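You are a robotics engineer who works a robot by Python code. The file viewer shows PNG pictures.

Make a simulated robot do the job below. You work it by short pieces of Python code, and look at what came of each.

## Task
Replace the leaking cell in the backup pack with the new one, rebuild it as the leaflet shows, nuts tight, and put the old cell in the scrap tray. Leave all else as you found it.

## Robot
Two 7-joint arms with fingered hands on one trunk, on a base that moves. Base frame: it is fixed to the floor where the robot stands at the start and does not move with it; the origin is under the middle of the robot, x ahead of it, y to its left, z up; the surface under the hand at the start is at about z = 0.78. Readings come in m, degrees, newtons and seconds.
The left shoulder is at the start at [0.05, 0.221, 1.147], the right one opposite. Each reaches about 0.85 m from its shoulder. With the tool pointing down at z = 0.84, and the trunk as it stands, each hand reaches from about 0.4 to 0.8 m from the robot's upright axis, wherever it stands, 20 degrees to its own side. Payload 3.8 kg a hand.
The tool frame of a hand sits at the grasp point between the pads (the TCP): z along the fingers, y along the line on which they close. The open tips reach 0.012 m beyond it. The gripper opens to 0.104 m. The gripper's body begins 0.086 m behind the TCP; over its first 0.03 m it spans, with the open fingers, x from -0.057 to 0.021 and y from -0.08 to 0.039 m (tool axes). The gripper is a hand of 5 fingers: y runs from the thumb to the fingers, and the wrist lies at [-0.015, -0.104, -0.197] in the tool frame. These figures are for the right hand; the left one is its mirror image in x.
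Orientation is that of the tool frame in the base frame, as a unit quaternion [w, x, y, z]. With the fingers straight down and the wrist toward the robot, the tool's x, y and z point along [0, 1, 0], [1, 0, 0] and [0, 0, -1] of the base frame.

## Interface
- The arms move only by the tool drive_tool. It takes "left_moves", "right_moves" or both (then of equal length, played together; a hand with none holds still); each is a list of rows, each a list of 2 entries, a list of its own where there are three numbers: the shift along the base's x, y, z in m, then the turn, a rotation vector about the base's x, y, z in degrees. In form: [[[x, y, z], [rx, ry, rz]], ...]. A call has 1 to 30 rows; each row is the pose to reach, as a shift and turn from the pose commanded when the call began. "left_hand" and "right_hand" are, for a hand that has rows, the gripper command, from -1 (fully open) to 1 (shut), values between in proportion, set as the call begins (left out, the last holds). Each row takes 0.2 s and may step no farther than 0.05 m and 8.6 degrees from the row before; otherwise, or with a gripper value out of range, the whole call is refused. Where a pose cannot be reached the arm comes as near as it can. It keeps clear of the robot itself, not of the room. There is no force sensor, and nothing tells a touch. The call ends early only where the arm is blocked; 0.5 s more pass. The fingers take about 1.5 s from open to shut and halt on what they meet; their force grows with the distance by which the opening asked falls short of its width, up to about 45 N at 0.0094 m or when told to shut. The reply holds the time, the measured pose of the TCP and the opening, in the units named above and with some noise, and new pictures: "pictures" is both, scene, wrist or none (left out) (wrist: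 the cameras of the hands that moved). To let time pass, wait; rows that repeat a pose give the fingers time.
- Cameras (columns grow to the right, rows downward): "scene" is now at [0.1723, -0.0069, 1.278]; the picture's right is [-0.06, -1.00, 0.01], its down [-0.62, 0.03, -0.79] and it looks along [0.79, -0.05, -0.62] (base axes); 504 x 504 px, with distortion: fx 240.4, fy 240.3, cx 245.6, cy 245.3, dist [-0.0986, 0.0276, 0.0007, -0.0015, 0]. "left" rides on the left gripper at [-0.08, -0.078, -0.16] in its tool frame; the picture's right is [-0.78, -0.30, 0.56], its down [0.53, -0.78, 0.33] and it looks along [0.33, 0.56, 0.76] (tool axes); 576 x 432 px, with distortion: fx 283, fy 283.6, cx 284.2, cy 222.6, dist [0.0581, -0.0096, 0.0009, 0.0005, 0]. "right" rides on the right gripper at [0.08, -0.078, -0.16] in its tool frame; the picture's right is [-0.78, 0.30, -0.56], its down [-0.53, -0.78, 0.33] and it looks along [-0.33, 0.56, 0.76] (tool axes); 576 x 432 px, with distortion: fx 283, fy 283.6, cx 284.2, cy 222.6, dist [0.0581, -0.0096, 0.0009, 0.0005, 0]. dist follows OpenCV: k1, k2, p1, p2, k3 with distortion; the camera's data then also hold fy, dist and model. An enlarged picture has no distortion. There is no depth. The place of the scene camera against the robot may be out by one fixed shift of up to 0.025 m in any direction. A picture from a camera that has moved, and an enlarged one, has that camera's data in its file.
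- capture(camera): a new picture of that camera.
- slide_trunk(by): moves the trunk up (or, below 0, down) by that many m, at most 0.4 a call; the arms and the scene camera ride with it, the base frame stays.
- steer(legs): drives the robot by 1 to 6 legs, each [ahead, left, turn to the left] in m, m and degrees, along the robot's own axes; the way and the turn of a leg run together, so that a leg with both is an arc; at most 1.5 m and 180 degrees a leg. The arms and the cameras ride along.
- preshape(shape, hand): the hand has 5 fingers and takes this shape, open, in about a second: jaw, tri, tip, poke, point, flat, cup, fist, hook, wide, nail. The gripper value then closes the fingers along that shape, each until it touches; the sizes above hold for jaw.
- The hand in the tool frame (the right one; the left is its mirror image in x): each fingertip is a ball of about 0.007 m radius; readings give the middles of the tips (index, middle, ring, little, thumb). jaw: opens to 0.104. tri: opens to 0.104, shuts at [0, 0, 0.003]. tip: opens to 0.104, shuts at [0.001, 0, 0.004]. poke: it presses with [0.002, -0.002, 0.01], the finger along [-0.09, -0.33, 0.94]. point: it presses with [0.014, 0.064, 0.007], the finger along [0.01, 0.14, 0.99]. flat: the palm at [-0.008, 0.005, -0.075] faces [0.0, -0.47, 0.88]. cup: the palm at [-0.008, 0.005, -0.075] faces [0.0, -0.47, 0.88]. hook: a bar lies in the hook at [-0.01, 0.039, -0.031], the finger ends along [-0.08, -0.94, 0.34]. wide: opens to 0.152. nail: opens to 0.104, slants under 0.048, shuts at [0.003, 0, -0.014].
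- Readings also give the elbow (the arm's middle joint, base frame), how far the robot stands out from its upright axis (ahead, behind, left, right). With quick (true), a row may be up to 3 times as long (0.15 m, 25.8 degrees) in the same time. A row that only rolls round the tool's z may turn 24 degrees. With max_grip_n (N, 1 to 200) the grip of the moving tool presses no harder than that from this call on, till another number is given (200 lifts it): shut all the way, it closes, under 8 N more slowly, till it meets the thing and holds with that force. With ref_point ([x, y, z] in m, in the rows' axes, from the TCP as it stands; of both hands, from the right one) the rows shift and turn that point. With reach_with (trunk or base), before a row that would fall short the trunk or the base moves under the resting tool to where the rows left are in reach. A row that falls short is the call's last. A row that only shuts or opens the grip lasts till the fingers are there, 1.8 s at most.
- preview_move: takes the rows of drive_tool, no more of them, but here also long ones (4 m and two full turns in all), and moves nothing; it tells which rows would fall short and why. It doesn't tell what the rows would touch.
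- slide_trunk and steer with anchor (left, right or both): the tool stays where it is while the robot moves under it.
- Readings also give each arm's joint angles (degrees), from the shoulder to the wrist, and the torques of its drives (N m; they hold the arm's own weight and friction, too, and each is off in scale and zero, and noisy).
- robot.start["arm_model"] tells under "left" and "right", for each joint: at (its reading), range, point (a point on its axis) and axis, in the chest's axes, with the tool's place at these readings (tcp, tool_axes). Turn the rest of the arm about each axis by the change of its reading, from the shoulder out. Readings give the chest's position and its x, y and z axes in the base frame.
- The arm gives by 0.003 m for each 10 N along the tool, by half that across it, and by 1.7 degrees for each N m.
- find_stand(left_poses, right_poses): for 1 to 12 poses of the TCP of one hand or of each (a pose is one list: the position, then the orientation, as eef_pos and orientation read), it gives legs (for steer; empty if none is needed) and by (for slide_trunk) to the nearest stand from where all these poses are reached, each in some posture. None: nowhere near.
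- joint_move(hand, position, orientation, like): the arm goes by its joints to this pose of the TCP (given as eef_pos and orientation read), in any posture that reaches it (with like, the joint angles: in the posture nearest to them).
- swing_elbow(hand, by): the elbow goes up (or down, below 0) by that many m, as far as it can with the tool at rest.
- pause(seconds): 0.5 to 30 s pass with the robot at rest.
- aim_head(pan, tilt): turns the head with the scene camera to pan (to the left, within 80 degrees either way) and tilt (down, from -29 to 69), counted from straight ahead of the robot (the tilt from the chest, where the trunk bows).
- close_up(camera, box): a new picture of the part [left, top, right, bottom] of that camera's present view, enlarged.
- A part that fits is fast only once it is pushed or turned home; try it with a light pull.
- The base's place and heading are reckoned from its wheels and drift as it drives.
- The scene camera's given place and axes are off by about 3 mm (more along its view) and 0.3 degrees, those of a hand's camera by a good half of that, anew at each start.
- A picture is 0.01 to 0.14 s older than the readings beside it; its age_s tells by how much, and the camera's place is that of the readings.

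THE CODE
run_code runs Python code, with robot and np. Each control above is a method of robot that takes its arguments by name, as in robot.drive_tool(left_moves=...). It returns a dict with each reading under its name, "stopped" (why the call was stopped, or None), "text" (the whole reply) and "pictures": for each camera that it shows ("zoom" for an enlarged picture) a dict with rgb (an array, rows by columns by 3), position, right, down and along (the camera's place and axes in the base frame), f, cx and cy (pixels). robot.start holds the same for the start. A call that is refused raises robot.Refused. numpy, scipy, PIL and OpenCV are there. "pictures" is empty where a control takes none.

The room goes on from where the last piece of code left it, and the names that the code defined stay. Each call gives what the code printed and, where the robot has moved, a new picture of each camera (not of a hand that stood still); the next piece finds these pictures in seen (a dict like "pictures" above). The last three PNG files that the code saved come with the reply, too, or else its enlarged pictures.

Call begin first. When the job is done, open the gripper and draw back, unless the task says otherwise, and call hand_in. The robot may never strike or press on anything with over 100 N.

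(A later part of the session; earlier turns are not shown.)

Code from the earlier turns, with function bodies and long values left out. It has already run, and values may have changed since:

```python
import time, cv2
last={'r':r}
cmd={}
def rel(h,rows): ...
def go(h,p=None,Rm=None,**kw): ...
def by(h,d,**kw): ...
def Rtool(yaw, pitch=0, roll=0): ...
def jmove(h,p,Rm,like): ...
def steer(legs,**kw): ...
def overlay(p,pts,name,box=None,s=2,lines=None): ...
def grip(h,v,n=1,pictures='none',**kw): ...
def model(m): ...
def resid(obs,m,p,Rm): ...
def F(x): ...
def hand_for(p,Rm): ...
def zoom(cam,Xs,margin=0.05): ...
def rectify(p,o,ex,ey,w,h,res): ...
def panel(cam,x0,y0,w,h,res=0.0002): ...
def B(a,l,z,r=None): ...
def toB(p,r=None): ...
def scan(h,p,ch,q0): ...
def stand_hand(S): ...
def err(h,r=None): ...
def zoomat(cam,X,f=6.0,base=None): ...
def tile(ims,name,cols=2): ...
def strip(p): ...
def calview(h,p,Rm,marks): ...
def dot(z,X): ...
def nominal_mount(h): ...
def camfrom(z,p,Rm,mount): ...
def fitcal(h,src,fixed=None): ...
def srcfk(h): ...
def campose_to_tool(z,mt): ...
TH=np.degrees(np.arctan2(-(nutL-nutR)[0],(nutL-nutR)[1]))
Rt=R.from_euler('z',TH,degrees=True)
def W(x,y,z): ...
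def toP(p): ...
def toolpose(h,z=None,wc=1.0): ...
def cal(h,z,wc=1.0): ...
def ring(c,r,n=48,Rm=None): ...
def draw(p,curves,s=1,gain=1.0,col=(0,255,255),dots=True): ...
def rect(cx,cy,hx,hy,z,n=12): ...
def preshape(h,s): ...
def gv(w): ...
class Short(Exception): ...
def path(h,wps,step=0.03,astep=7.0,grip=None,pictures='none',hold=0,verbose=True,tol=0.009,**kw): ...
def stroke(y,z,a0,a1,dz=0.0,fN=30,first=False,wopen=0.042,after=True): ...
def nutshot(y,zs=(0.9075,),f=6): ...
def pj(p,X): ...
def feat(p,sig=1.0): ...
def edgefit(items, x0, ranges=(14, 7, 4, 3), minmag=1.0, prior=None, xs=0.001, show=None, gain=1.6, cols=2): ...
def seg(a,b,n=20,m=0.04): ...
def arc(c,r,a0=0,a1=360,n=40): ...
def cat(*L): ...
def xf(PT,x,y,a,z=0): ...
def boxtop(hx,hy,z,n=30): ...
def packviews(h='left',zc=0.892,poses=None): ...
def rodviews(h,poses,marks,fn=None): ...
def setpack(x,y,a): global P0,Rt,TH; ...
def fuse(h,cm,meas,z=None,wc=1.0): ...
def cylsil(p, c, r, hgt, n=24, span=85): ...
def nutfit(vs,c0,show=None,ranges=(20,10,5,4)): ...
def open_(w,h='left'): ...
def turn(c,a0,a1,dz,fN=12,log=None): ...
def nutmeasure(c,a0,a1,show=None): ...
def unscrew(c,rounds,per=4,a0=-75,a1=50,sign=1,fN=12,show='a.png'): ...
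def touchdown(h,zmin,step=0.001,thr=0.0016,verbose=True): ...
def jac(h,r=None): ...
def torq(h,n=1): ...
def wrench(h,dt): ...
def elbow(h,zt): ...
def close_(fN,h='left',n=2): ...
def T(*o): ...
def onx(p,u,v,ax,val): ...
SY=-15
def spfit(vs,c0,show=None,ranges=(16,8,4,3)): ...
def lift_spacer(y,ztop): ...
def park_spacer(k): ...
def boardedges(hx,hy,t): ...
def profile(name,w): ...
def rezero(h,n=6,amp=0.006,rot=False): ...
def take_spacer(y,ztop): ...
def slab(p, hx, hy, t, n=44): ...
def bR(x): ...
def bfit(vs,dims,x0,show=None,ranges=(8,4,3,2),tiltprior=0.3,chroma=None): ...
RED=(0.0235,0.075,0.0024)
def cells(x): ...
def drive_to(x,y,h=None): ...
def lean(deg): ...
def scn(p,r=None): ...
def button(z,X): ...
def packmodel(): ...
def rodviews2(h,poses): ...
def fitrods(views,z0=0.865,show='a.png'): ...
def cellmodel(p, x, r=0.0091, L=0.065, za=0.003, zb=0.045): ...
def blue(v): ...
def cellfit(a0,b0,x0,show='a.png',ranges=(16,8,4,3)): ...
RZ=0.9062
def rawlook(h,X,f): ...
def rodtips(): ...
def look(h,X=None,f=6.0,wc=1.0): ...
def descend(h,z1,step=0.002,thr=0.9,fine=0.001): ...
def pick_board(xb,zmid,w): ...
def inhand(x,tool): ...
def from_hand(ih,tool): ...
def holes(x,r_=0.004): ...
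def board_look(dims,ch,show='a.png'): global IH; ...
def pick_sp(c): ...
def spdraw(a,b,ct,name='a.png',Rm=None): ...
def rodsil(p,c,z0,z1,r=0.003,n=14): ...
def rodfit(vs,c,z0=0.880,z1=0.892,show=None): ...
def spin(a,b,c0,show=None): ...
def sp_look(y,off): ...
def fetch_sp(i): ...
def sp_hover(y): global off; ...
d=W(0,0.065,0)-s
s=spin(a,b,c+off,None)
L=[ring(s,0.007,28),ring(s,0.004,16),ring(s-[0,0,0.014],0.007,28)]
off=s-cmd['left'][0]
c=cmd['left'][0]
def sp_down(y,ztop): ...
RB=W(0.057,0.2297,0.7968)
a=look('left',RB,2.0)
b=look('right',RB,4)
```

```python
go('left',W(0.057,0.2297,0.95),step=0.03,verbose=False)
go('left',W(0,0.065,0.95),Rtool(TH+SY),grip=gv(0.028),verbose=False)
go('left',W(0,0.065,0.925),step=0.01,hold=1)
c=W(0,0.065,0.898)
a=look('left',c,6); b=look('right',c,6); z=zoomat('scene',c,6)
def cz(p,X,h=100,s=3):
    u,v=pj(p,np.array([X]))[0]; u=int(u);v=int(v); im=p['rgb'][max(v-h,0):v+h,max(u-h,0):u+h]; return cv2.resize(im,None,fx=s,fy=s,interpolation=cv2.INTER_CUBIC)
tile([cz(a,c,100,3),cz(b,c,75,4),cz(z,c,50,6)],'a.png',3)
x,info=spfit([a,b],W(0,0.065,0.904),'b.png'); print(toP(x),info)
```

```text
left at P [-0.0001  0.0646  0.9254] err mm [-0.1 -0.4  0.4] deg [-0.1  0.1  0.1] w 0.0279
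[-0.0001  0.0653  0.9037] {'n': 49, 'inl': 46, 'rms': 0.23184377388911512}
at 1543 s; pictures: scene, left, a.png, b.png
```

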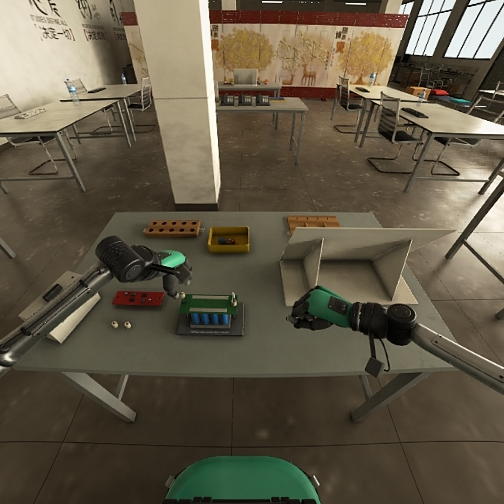

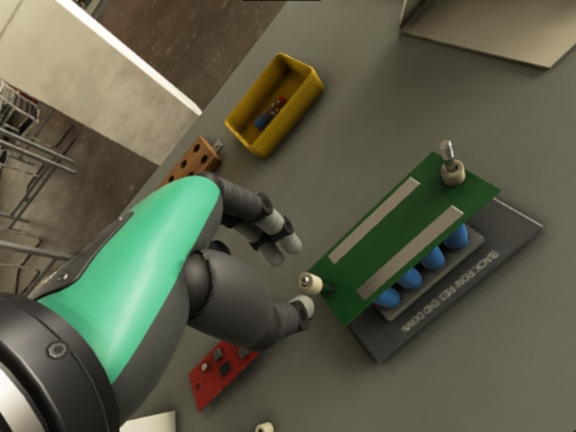

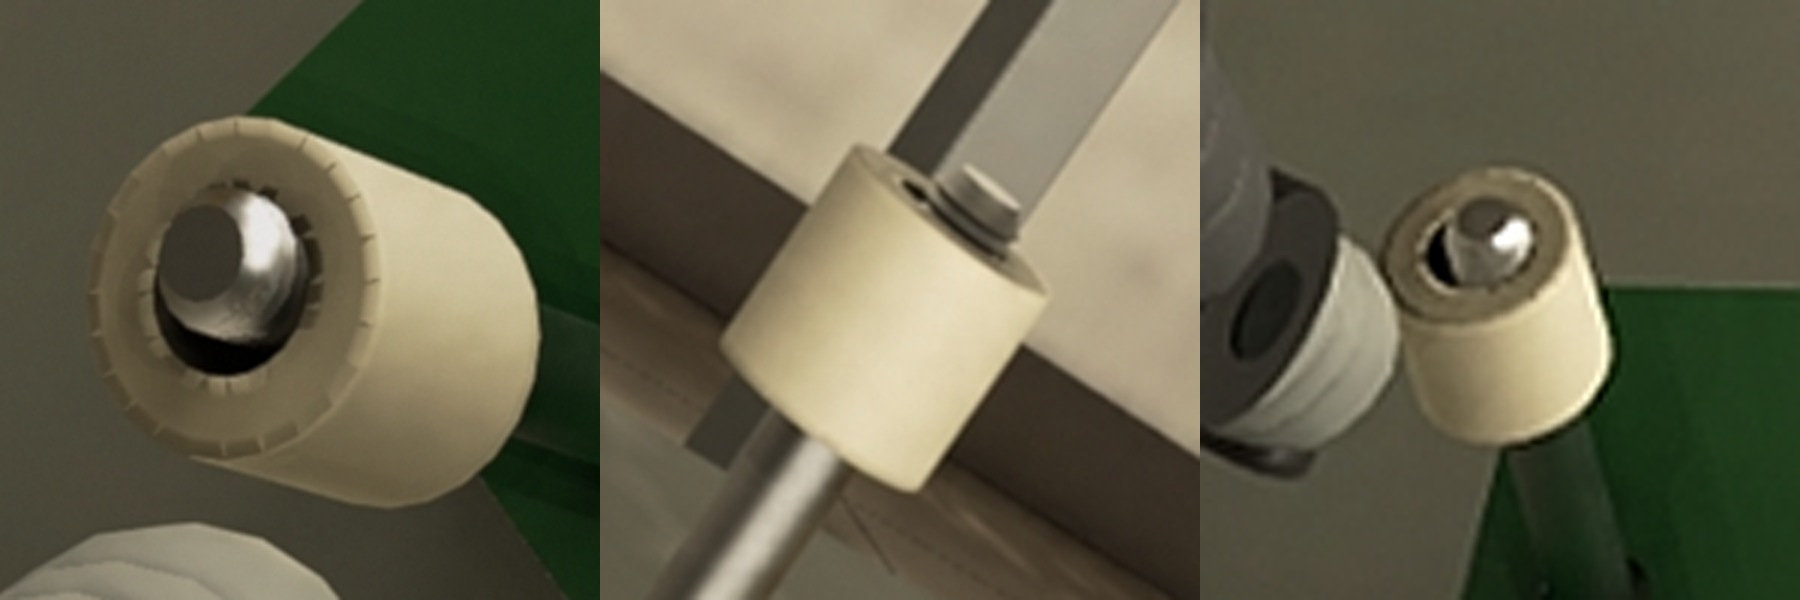

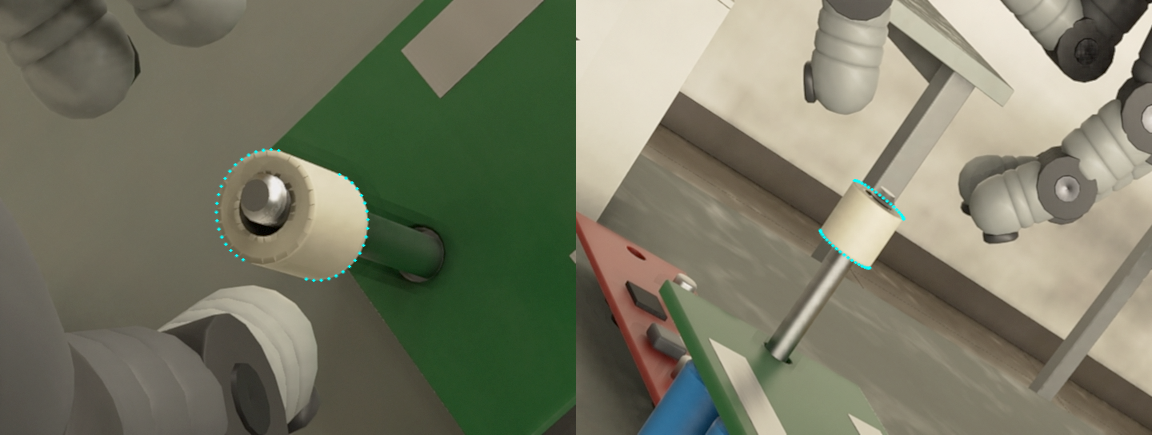

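```python
go('left',W(-0.001,0.0645,0.915),step=0.004,verbose=False); rezero('left',6)
go('left',W(-0.001,0.0645,0.9035),step=0.003,hold=1)
r=close_(5); print(r['left_width'],np.round(np.array(r['left_fingertips'])[[0,1,4]]*1e3,1).tolist(),np.round(err('left')*1e3,1))
by('left',[0,0,0.002],step=0.001,verbose=False)
c=cmd['left'][0]
a=look('left',c+[0,0,-0.004],6); b=look('right',c+[0,0,-0.006],6)
tile([cz(a,c+[0,0,-0.004],100,3),cz(b,c+[0,0,-0.006],75,4)],'a.png',2)
```

```text
rezero left [ 0.12 -0.03  0.2 ] [-0.11  0.06  0.1 ] sd [0.66 0.46 0.33]
left at P [-0.      0.0655  0.902 ] err mm [ 1.1  0.9 -1.5] deg [-0.1  0.1  0.1] w 0.0279
0.0 [[-7.8, -1.9, 2.1], [8.8, 1.1, 1.8], [0.2, -6.3, 2.9]] [-1.6  0.3 -0.8]
at 1552 s; pictures: scene, left, a.png
```

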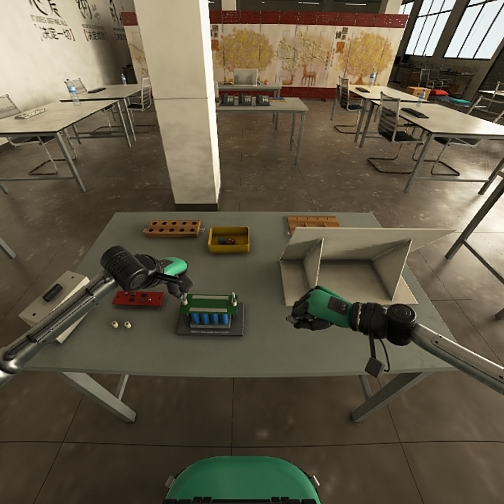

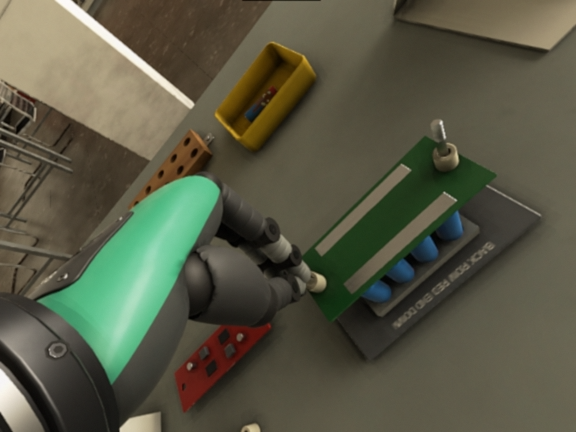

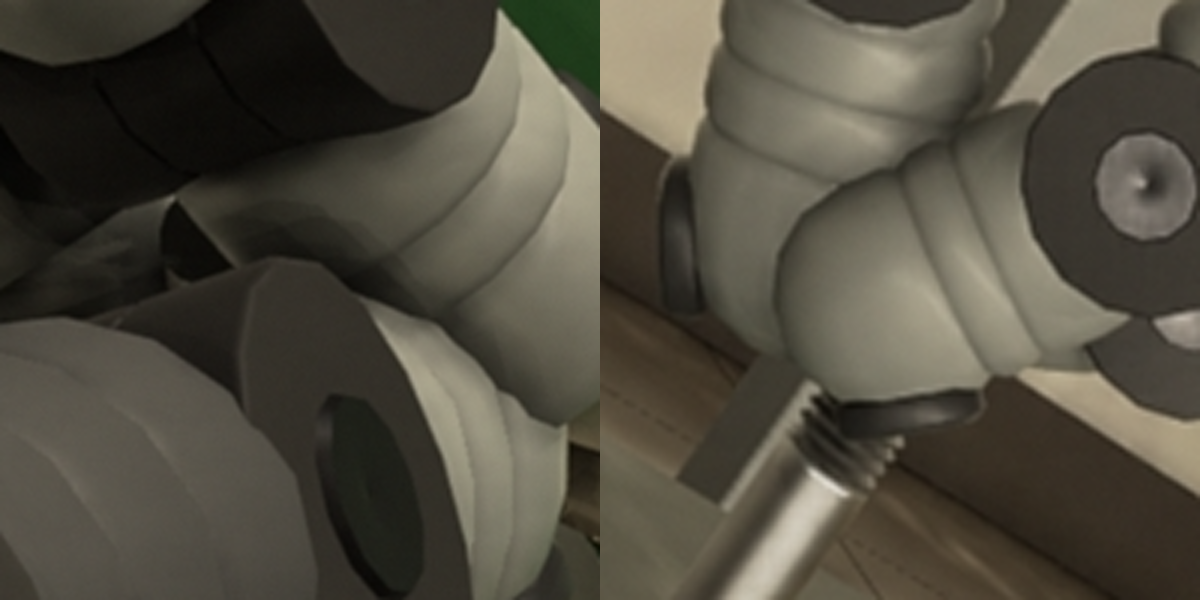

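```python
open_(0.028);open_(0.028)
go('left',np.r_[cmd['left'][0][:2],0.945],step=0.008)
c=W(0,0.065,0.872)
a=look('left',c,6); b=look('right',c,6)
spdraw(a,b,c,'b.png')
a=look('left',W(0,-0.065,0.88),6); b=look('right',W(0,-0.065,0.88),6)
spdraw(a,b,W(0,-0.065,0.872),'a.png')
```

```text
left at P [-0.0014  0.0661  0.9453] err mm [-0.2  1.6  0.3] deg [-0.1  0.1  0.1] w 0.0278
at 1555 s; pictures: scene, left, b.png, a.png
```

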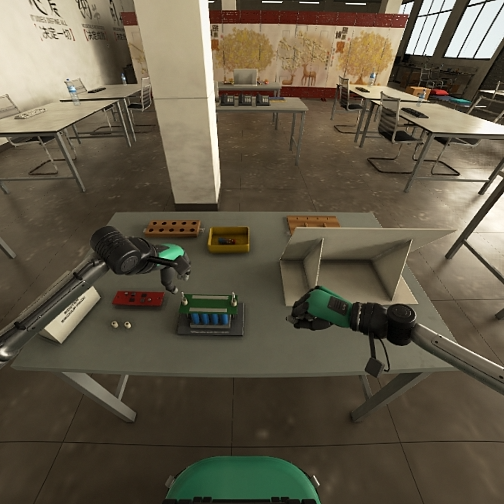

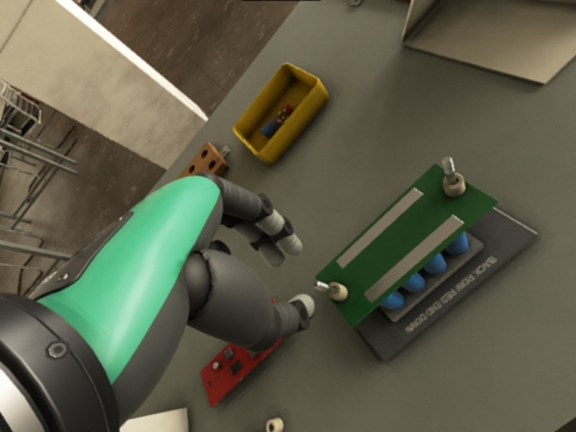

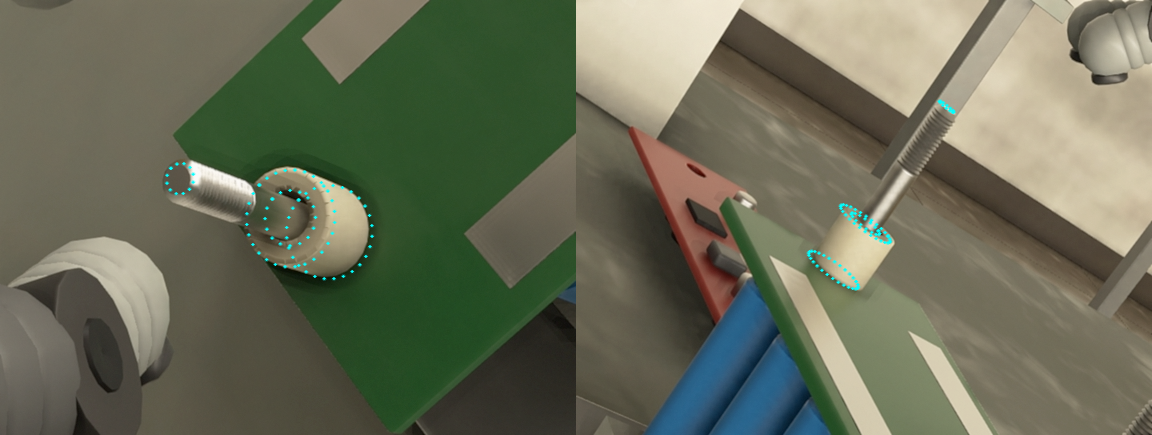

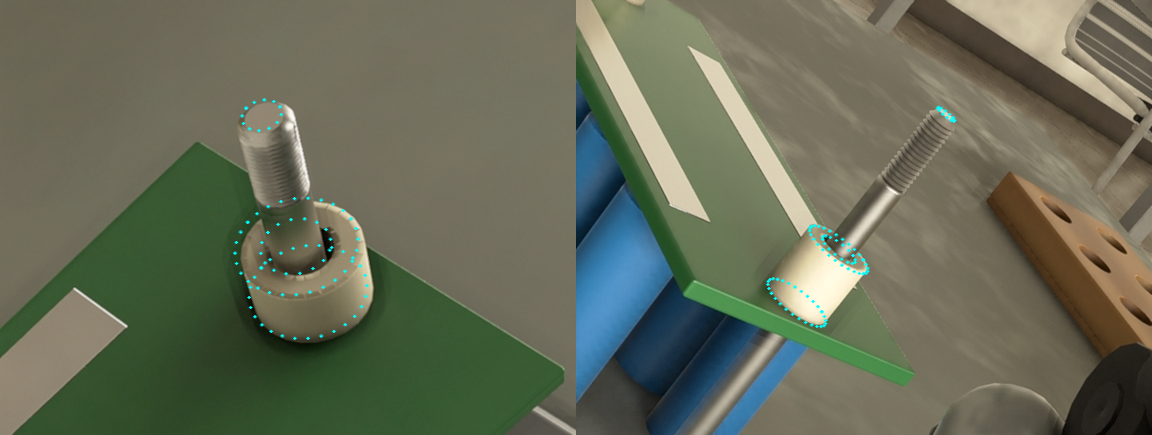

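```python
go('left',W(0.057,0.2297,0.95),Rtool(TH+25),grip=gv(0.062),verbose=False)
elbow('left',1.15)
go('left',W(0.057,0.2297,0.87),step=0.02,hold=1)
a1=look('left',RB,2.0)
go('left',W(0.057,0.2297,0.85),Rtool(TH-30),step=0.02,hold=1)
a2=look('left',RB,2.0)
go('left',W(0.057,0.2297,0.84),Rtool(TH),step=0.02,hold=1)
a3=look('left',RB,1.8)
xb=bfit([a1,a2,a3],RED,np.r_[RB,np.radians(TH),0,0],'a.png',chroma=0,tiltprior=1.0)
```

```text
left at P [0.0565 0.2289 0.8694] err mm [-0.6 -0.7 -0.6] deg [-0.2  0.3 -0.2] w 0.0609
left at P [0.0586 0.2282 0.8498] err mm [ 1.5 -1.6 -0.2] deg [-0.2 -0.2 -0.1] w 0.0609
left at P [0.057 0.229 0.839] err mm [-0.1 -0.7 -1. ] deg [-0.1 -0.1 -0.1] w 0.0609
board [ 57.3 229.7 798. ] yaw -0.6 tilt [ 0.21 -1.7 ] {'n': 182, 'inl': 174, 'rms': 0.4683877485102356}
at 1562 s; pictures: scene, left, a.png
```

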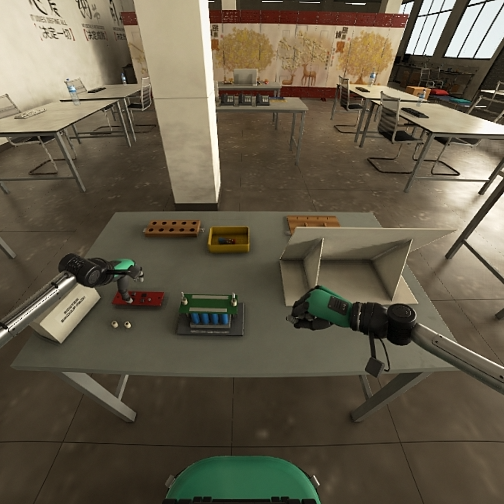

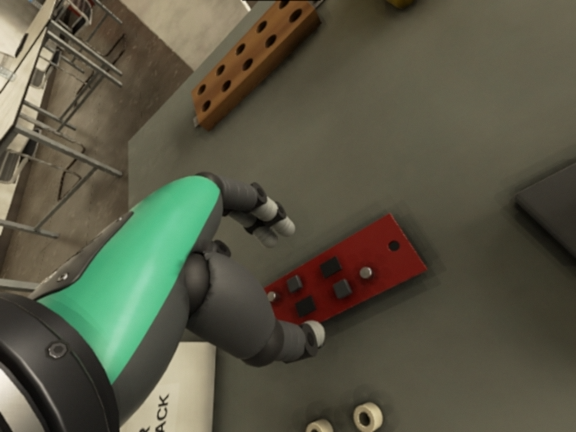

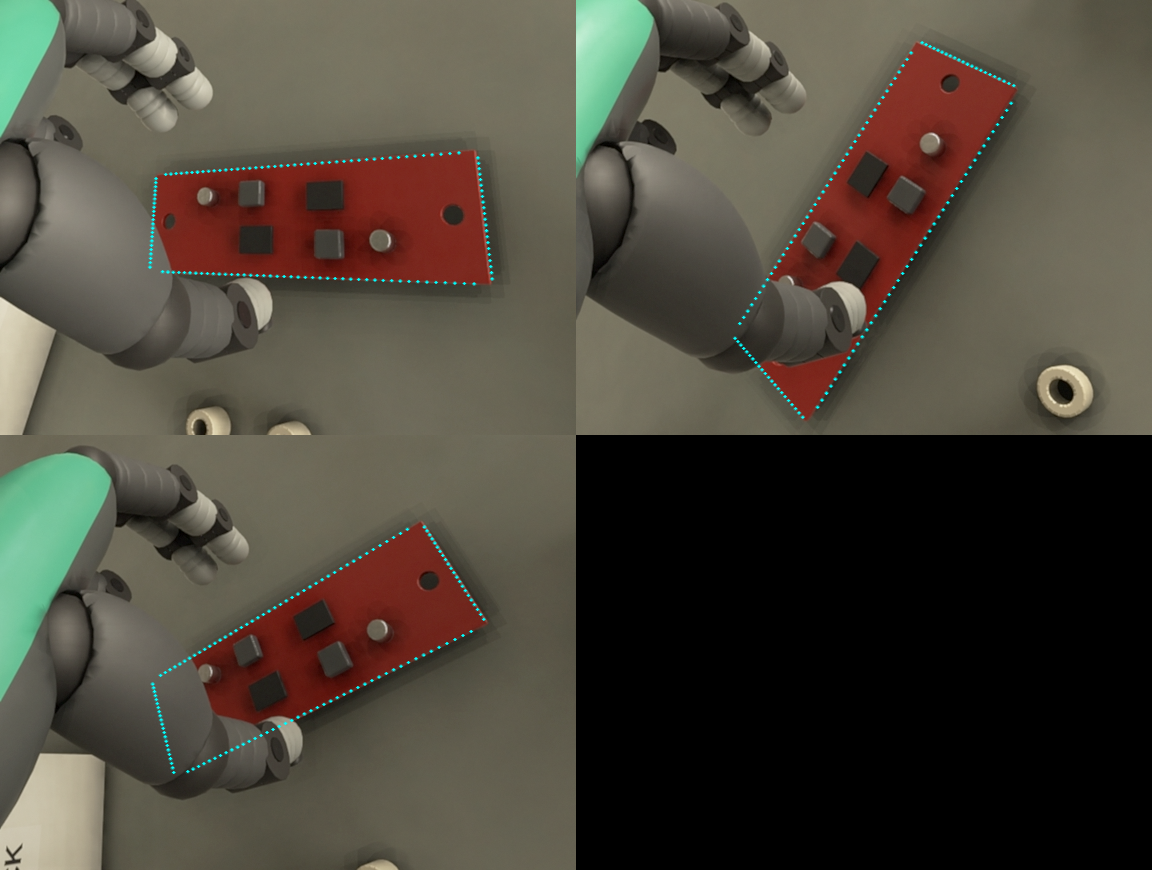

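```python
pick_board(xb,0.7960,0.047)
c=cmd['left'][0]
a=look('left',c+Rt.apply([0,-0.005,0]),1.6); b=look('right',c,4)
x=bfit([a,b],RED,np.r_[c+[0,0,-0.0025],xb[3],0,0],'a.png',chroma=0,ranges=(8,4,3,2)); IH=inhand(x,a['tool']); print(np.round(IH[0]*1e3,1))
```

```text
rezero left [-0.44  0.4  -0.29] [ 0.01 -0.18  0.14] sd [1.1  0.45 0.42]
left at P [0.0587 0.2297 0.8006] err mm [ 1.4 -0.1  0.6] deg [-0.  -0.2  0.1] w 0.0609
0.0432 [[-9.4, 27.9, 3.7], [7.9, 27.5, 4.7], [0.1, -31.0, 2.9]] [ 1.4 -0.3  0.6]
left at P [0.0587 0.2291 0.8122] err mm [ 1.4 -0.7  0.2] deg [-0.  -0.2  0.1] w 0.0432
0.0432
board [ 56.8 230.  809. ] yaw -0.33 tilt [ 1.88 -2.04] {'n': 98, 'inl': 96, 'rms': 0.401939427594989}
[ 0.7 -1.2  2.8]
at 1573 s; pictures: scene, left, a.png
```

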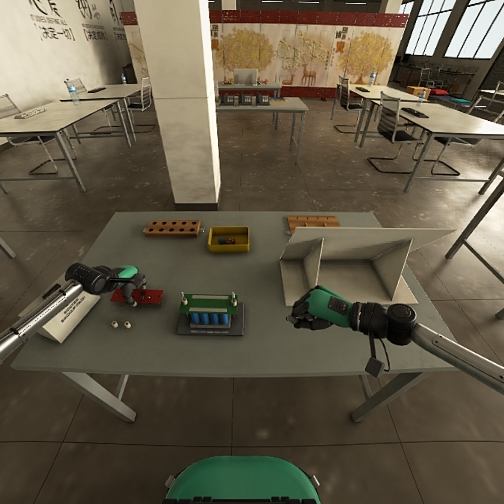

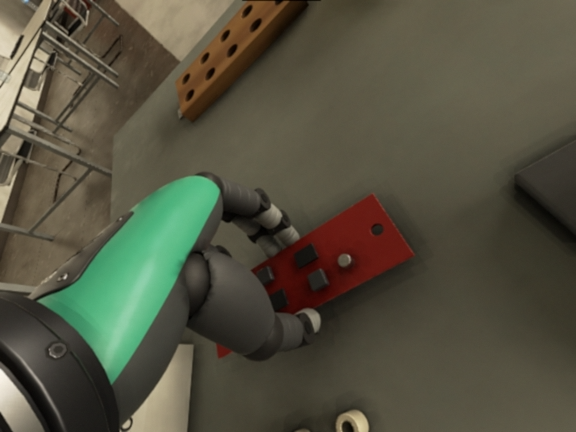

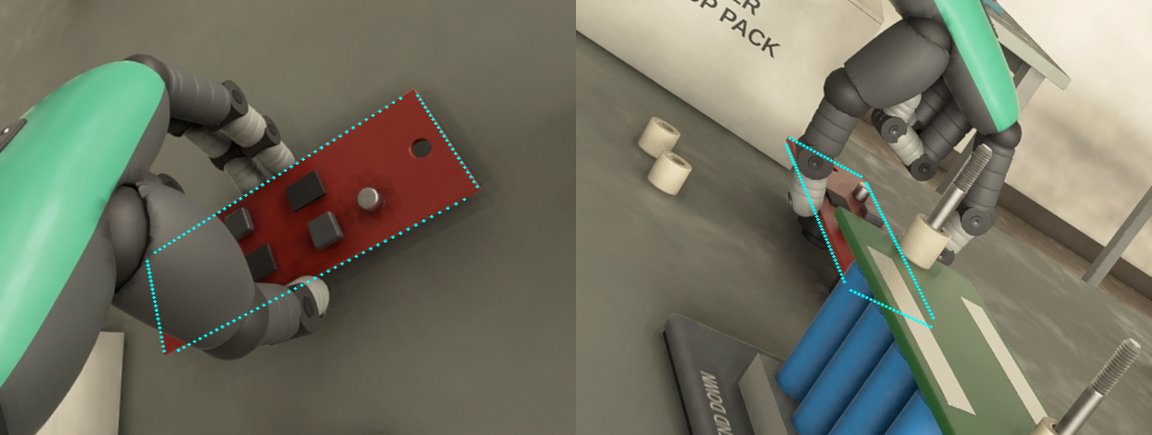

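```python
go('left',np.r_[cmd['left'][0][:2],0.945],step=0.015,verbose=False)
go('left',W(0,0,0.945),Rtool(TH),step=0.015,verbose=False)
rezero('left',6)
go('left',W(0.001,-0.0005,0.925),step=0.005,hold=1)
x=board_look(RED,0)
```

```text
rezero left [ 0.17 -0.44 -0.38] [-0.02 -0.23 -0.06] sd [0.72 0.89 0.59]
left at P [0.0017 0.     0.9258] err mm [0.7 0.5 0.8] deg [-0.1 -0.2 -0.1] w 0.0423
board [  0.2   0.1 922.8] yaw 0.09 tilt [-0.78  0.47] {'n': 110, 'inl': 109, 'rms': 0.5060151262707573}
holes-rods mm [array([ 0.1,  0.1, 15.8]), array([ 0.3,  0.1, 17.5])]
at 1584 s; pictures: scene, left, a.png
```

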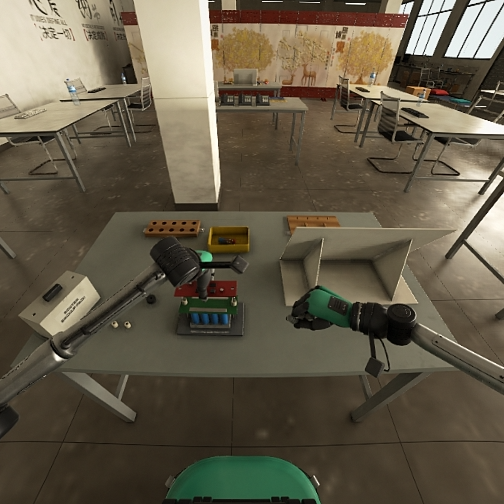

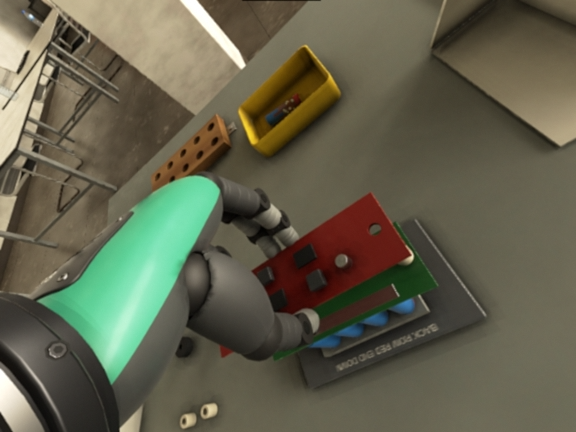

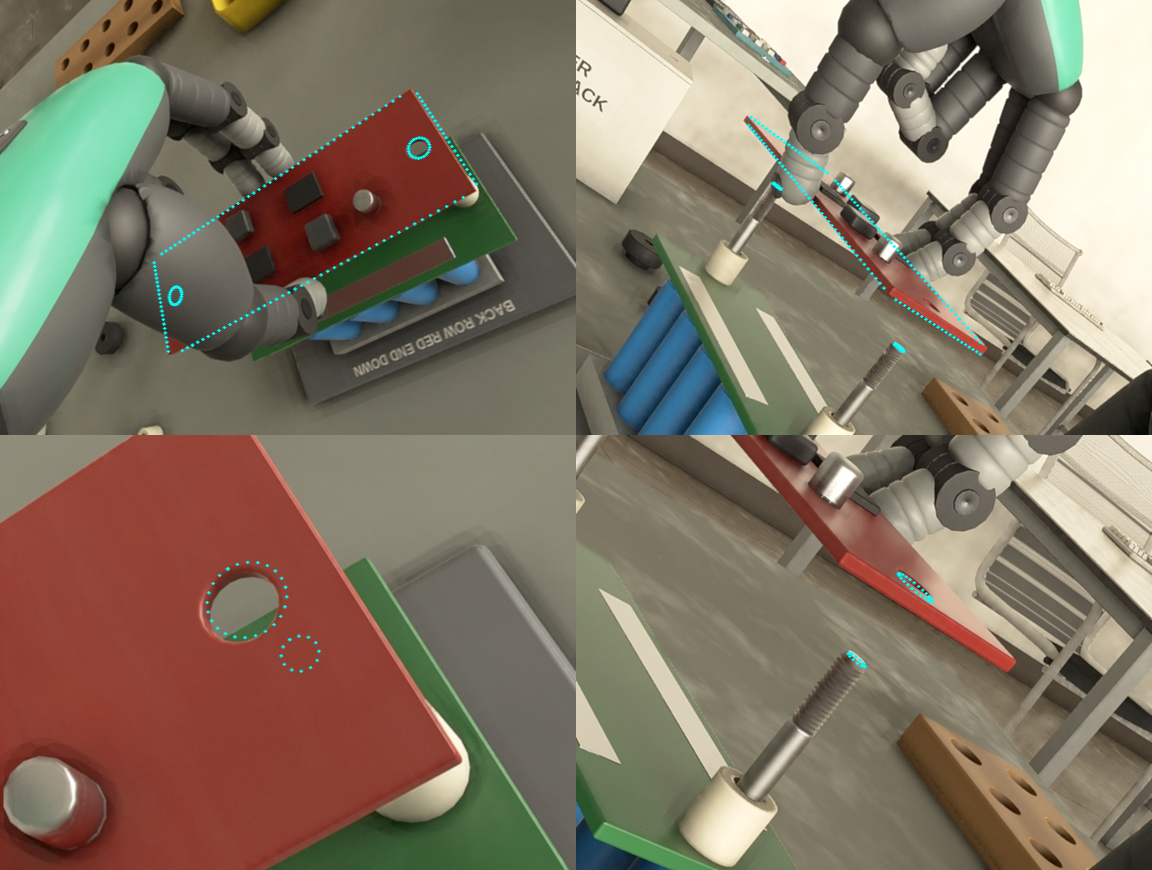

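```python
go('left',cmd['left'][0]+Rt.apply([-0.0002,-0.0006,0])+[0,0,-0.0115],step=0.003,hold=1)
x=board_look(RED,0)
```

```text
left at P [ 0.0009 -0.001   0.9141] err mm [0.1 0.1 0.6] deg [-0.  -0.2 -0.1] w 0.0424
board [ -0.2  -0.5 910.8] yaw 0.27 tilt [-1.01  0.66] {'n': 100, 'inl': 96, 'rms': 0.26616989810046865}
holes-rods mm [array([-0.6, -0.5,  3.4]), array([ 0.1, -0.5,  5.7])]
at 1585 s; pictures: scene, left, a.png
```

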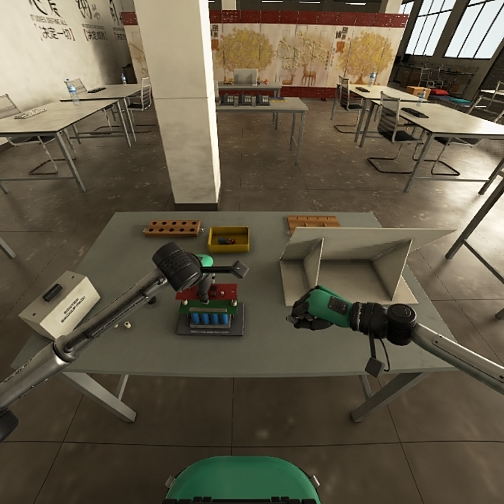

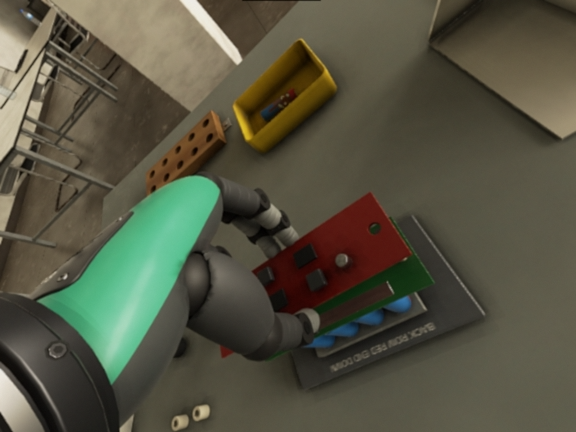

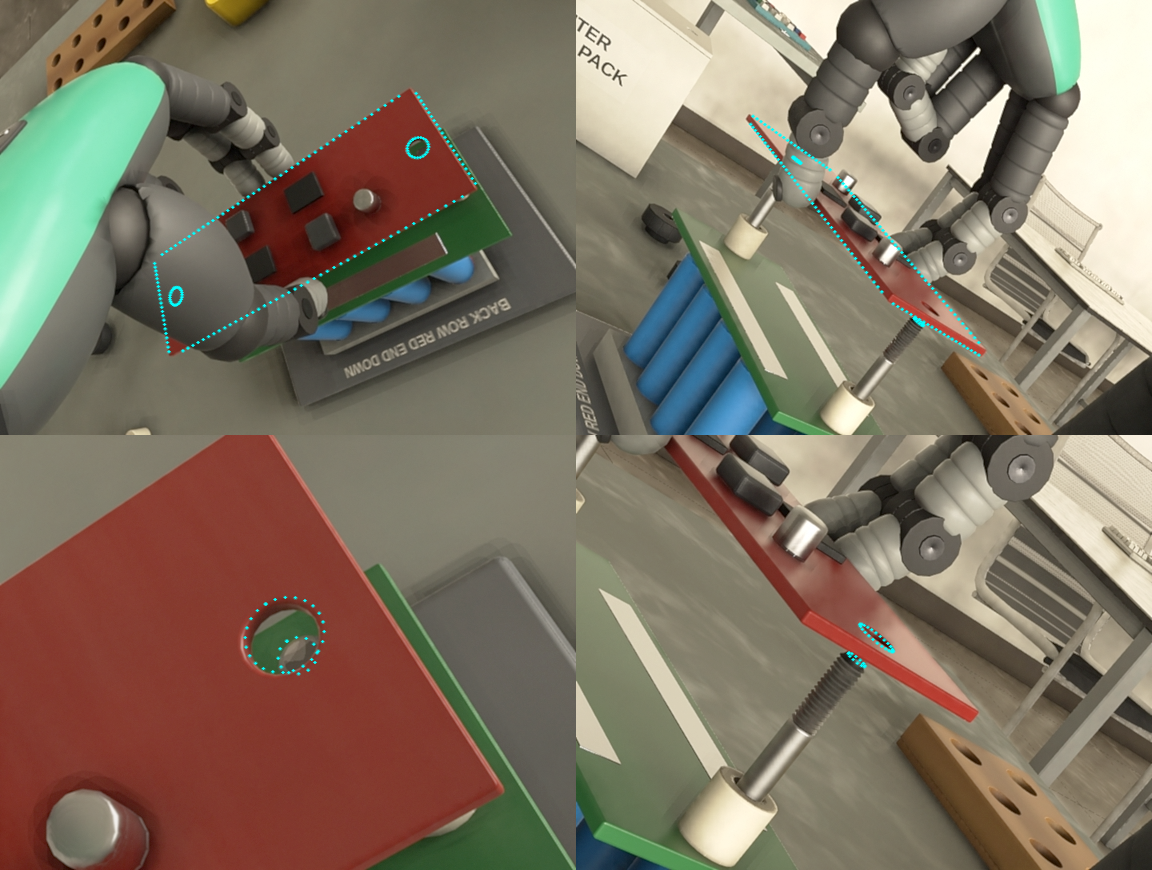

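```python
by('left',Rt.apply([0.0002,0,0]),verbose=False)
for zt in (0.906,0.900,0.895,0.890,0.885):
    o=descend('left',zt,step=0.002)
    x=board_look(RED,0)
    if abs(np.degrees(x[4]))>2.2 or abs(np.degrees(x[5]))>3 or cmd['left'][0][2]>zt+1e-4: print('stop'); break
```

```text
[(911.0, -0.7, -0.5), (909.0, 1.3, -0.8), (907.0, 0.2, -0.1), (906.0, 0.5, -0.2)]
board [  0.7  -0.4 902.5] yaw -2.1 tilt [-0.5  -0.28] {'n': 83, 'inl': 74, 'rms': 0.37944989597097833}
holes-rods mm [array([ 3.1, -0.5, -4.3]), array([-1.7, -0.4, -3.2])]
[(903.5, 1.5, -0.6), (901.5, 0.1, 0.3), (900.0, 0.4, -0.8)]
board [ -0.3  -0.7 898. ] yaw 0.54 tilt [-0.2  -0.15] {'n': 109, 'inl': 97, 'rms': 0.37381803164093125}
holes-rods mm [array([-0.9, -0.7, -8.5]), array([ 0.3, -0.7, -8. ])]
[(897.5, 0.5, 0.3), (895.5, -0.0, -0.5), (895.0, 0.5, 0.8)]
board [ -0.7  -0.8 893.2] yaw 0.91 tilt [0.52 0.06] {'n': 104, 'inl': 95, 'rms': 0.45727200120418443}
holes-rods mm [array([ -1.8,  -0.8, -12.4]), array([  0.3,  -0.8, -13.5])]
[(892.5, 1.0, -0.3), (890.5, 0.9, -0.3), (890.0, -0.2, 0.0)]
board [  0.3  -0.2 887.6] yaw 0.05 tilt [0.61 0.02] {'n': 138, 'inl': 133, 'rms': 0.4175248097047255}
holes-rods mm [array([  0.2,  -0.2, -17.9]), array([  0.3,  -0.2, -19.3])]
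[(887.5, 0.8, -0.6), (885.5, 0.7, 0.2), (885.0, 0.9, -1.0)]
board [  0.5  -0.  882.8] yaw 0.07 tilt [0.78 0.18] {'n': 121, 'inl': 120, 'rms': 0.3760742258601253}
holes-rods mm [array([  0.4,  -0. , -22.5]), array([  0.6,  -0. , -24.3])]
at 1600 s; pictures: scene, left, a.png
```

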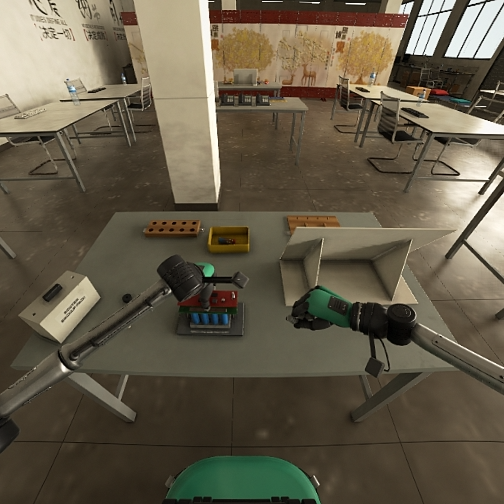

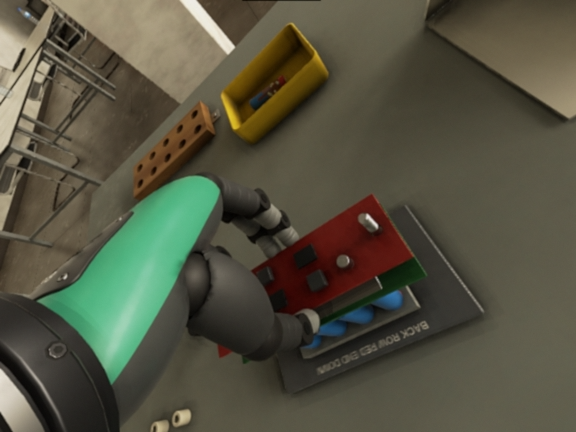

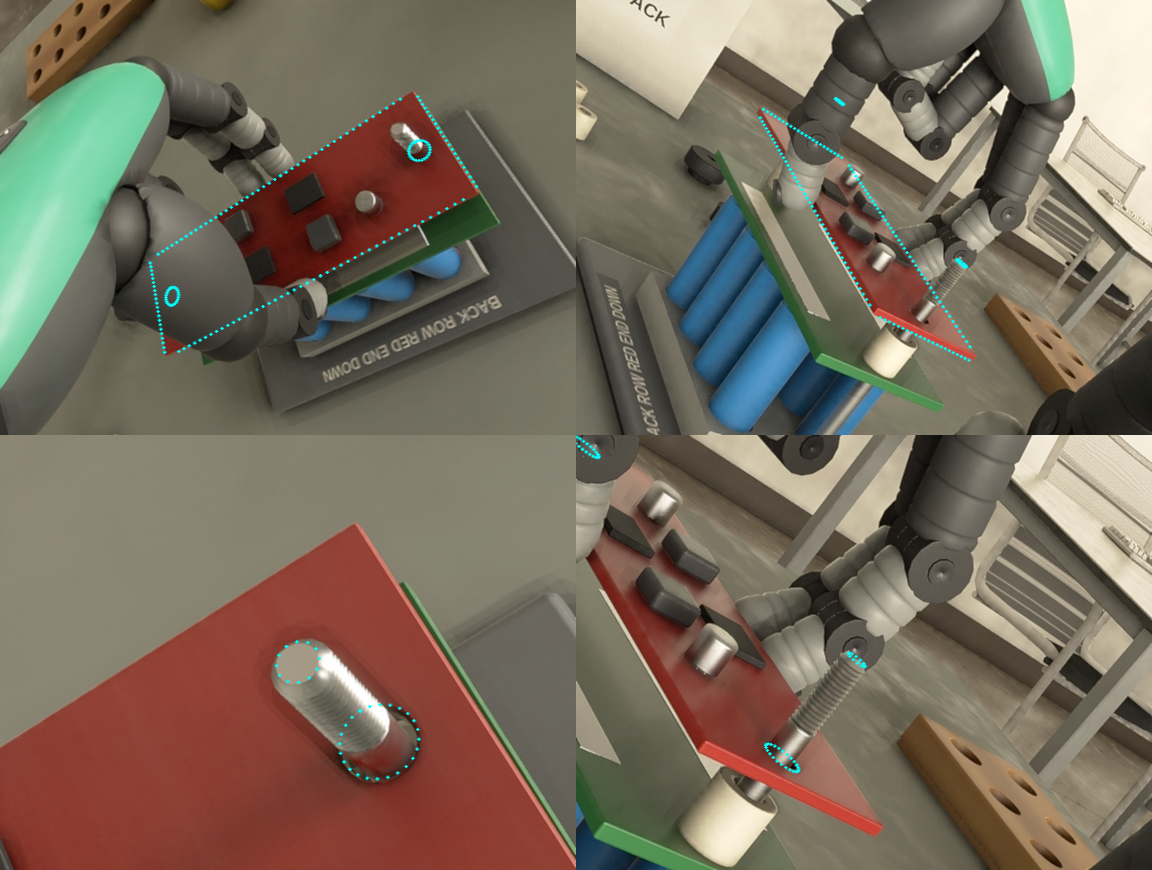

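```python
o=descend('left',0.8768,step=0.002)
x=board_look(RED,0,'b.png')
open_(0.062); open_(0.062)
go('left',np.r_[cmd['left'][0][:2],0.945],step=0.008)
a=look('left',W(0,0,0.875),2.2); b=look('right',W(0,0,0.875),3.3)
x=bfit([a,b],RED,np.r_[W(0,0,0.875),np.radians(TH),0,0],'a.png',chroma=0)
```

```text
[(882.5, -0.9, 0.6), (880.5, 0.5, -0.0), (878.5, -0.2, -0.8), (876.8, 1.3, -0.9)]
board [  0.2   0.  875.8] yaw 0.08 tilt [0.11 0.42] {'n': 118, 'inl': 116, 'rms': 0.38868732043216647}
holes-rods mm [array([  0.1,   0. , -30.2]), array([  0.3,   0. , -30.5])]
left at P [ 0.0022 -0.0007  0.9451] err mm [1.3 0.3 0.1] deg [-0.1 -0.2 -0.1] w 0.0624
board [  0.    0.1 875.9] yaw 0.14 tilt [ 0.04 -0.27] {'n': 158, 'inl': 156, 'rms': 0.20797229380704146}
at 1608 s; pictures: scene, left, b.png, a.png
```

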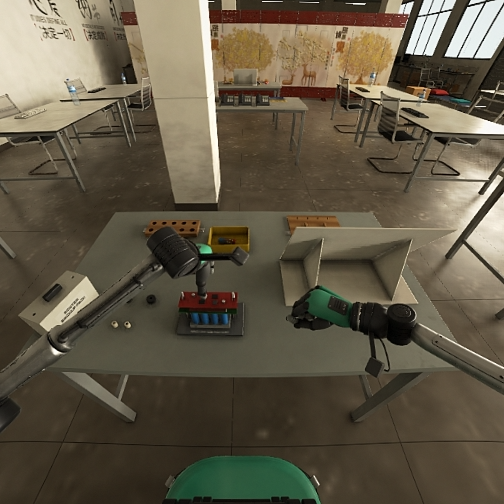

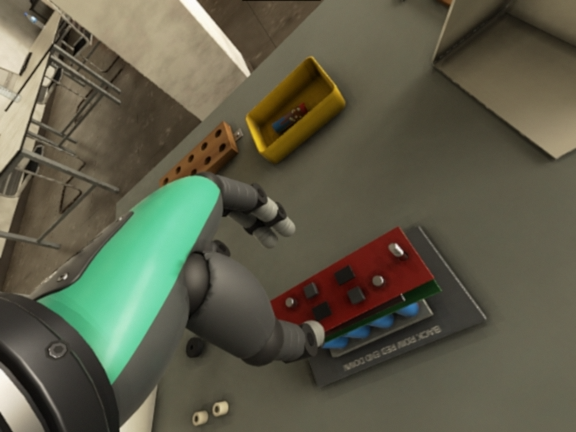

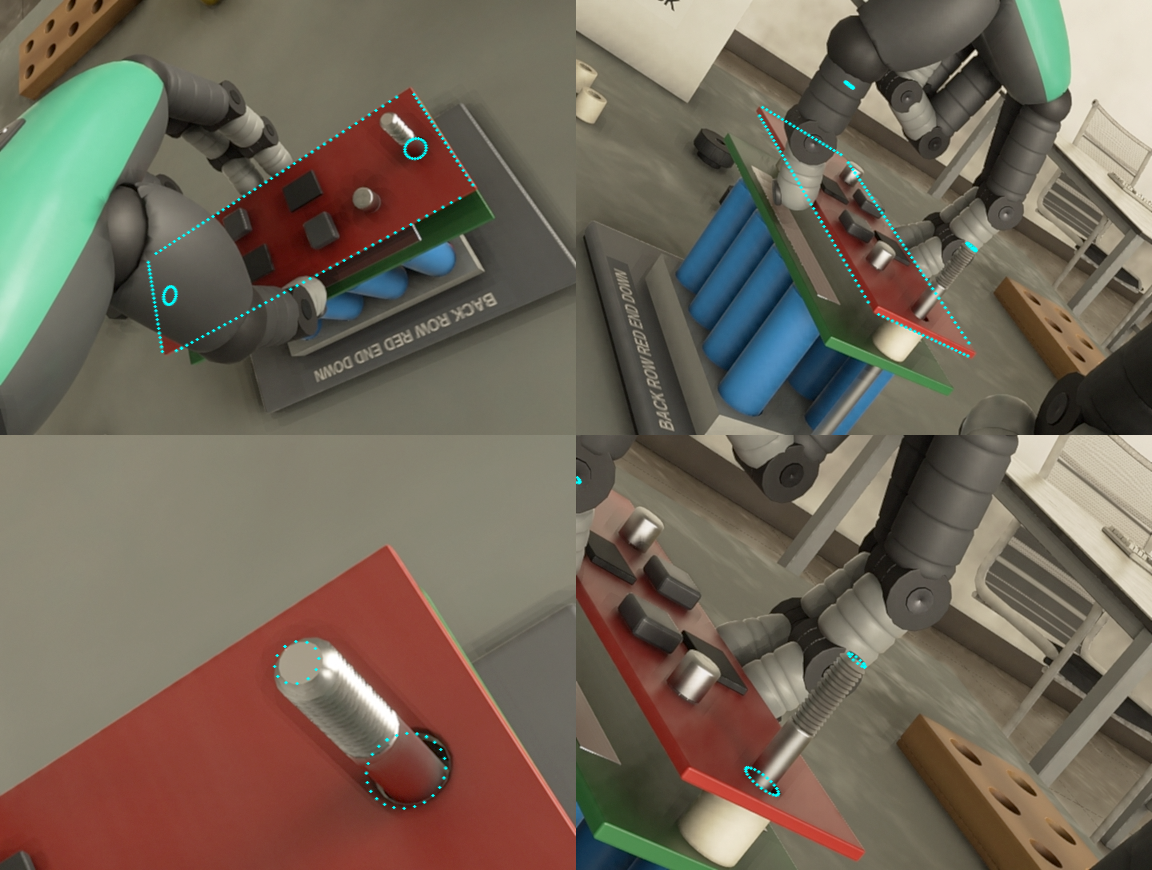

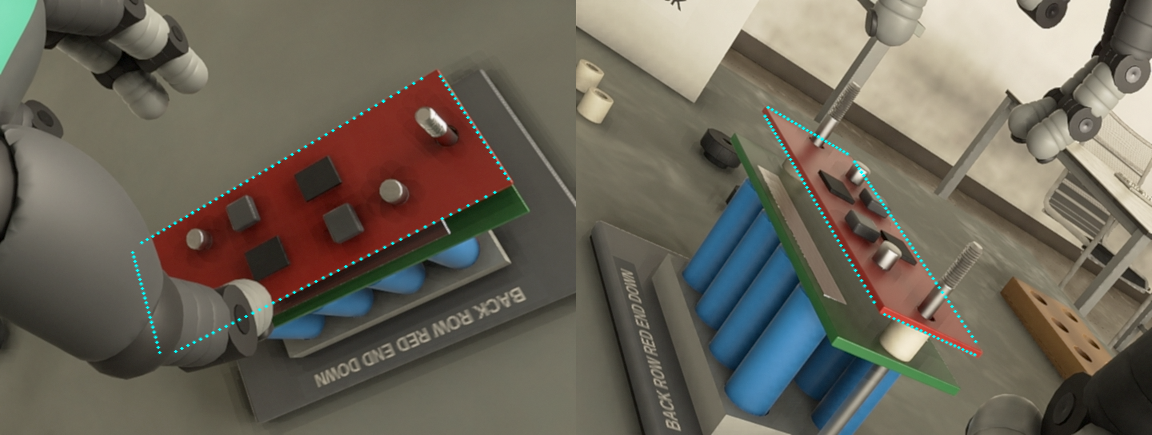

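```python
def pick_sp(c):
    go('left',np.r_[c[:2],0.812],Rtool(TH+SY),step=0.01,verbose=False); rezero('left',6)
    go('left',np.r_[c[:2],0.7930],step=0.004,hold=1)
    if np.linalg.norm(err('left')[:2])>0.002:
        print(last['r']['left_joint angles'],last['r']['left_elbow'])
        by('left',[0,0,0.008],step=0.004); by('left',[0,0,-0.008],step=0.004,hold=1)
    r=close_(6); print(r['left_width'],np.round(np.array(r['left_fingertips'])[[0,1,4]]*1e3,1).tolist(),np.round(err('left')*1e3,1))
    r=by('left',[0,0,0.012],step=0.003,verbose=False)
    go('left',np.r_[c[:2],0.945],step=0.025,verbose=False); print(last['r']['left_width'])
def sp_meas(y):
    global off
    c=cmd['left'][0]
    a=look('left',c+[0,0,-0.008],6); b=look('right',c+[0,0,-0.014],6)
    best=None
    for dx in (-0.0015,0,0.0015):
        for dy in (-0.0015,0,0.0015):
            import io,contextlib
            with contextlib.redirect_stdout(io.StringIO()) as f: s=spin(a,b,c+Rt.apply([0.0007+dx,dy,0.0015]))
            n=int(f.getvalue().split("'inl': ")[1].split(',')[0])
            if best is None or n>best[0]: best=(n,s)
    s=best[1]; off=s-c; print('inl',best[0],'spacer-rod',np.round(Rt.inv().apply(s-W(0,y,RZ))*1e3,1))
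    L=[ring(s,0.007,28),ring(s,0.004,16),ring(s-[0,0,0.014],0.007,28)]
    tile([draw(v,L+[rodsil(v,W(0,y,RZ),0.877,RZ,0.0028,14)[0]],gain=1.3) for v in (a,b)],'a.png'); return s
def sp_hover(y):
    go('left',W(-0.001,y-0.0003,0.945),step=0.02,verbose=False); rezero('left',6)
    go('left',W(-0.001,y-0.0003,0.927),step=0.005,hold=1)
    s=sp_meas(y); d=W(0,y,0)-s
    go('left',cmd['left'][0]+[d[0],d[1],-0.005],step=0.003,hold=1)
    return sp_meas(y)
fetch_sp(1)
s=sp_hover(-0.065)
```

```text
elbow [11.2, 67.3, -19.5, 110.6, 57.1, -53.1, 14.1] [0.1797, 0.3497, 1.1586] [-0.8  0.2 -0.6]
[-28.9 236.3 793.7] {'n': 75, 'inl': 72, 'rms': 0.2643203315964318}
rezero left [1.07 0.39 0.38] [ 0.17 -0.14  0.11] sd [0.7  0.6  0.51]
left at P [-0.03    0.2364  0.7928] err mm [-1.1  0.2 -0.2] deg [ 0.1 -0.1  0.2] w 0.0272
0.0055 [[-9.1, 4.4, 3.1], [9.2, 11.0, 4.1], [0.1, -11.7, 3.8]] [-1.2  0.2  0. ]
0.005
rezero left [-0.75 -0.43 -0.37] [ 0.16 -0.19  0.11] sd [0.6  0.56 0.5 ]
left at P [-0.0006 -0.0648  0.9267] err mm [ 0.4  0.5 -0.3] deg [ 0.1 -0.2  0.1] w 0.0049
inl 34 spacer-rod [ 0.7  2.  23.3]
left at P [-0.0017 -0.0678  0.921 ] err mm [-0.1 -0.5 -1. ] deg [ 0.1 -0.2  0.1] w 0.0055
inl 40 spacer-rod [-0.4 -0.5 18. ]
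at 1634 s; pictures: scene, left, c.png, a.png
```

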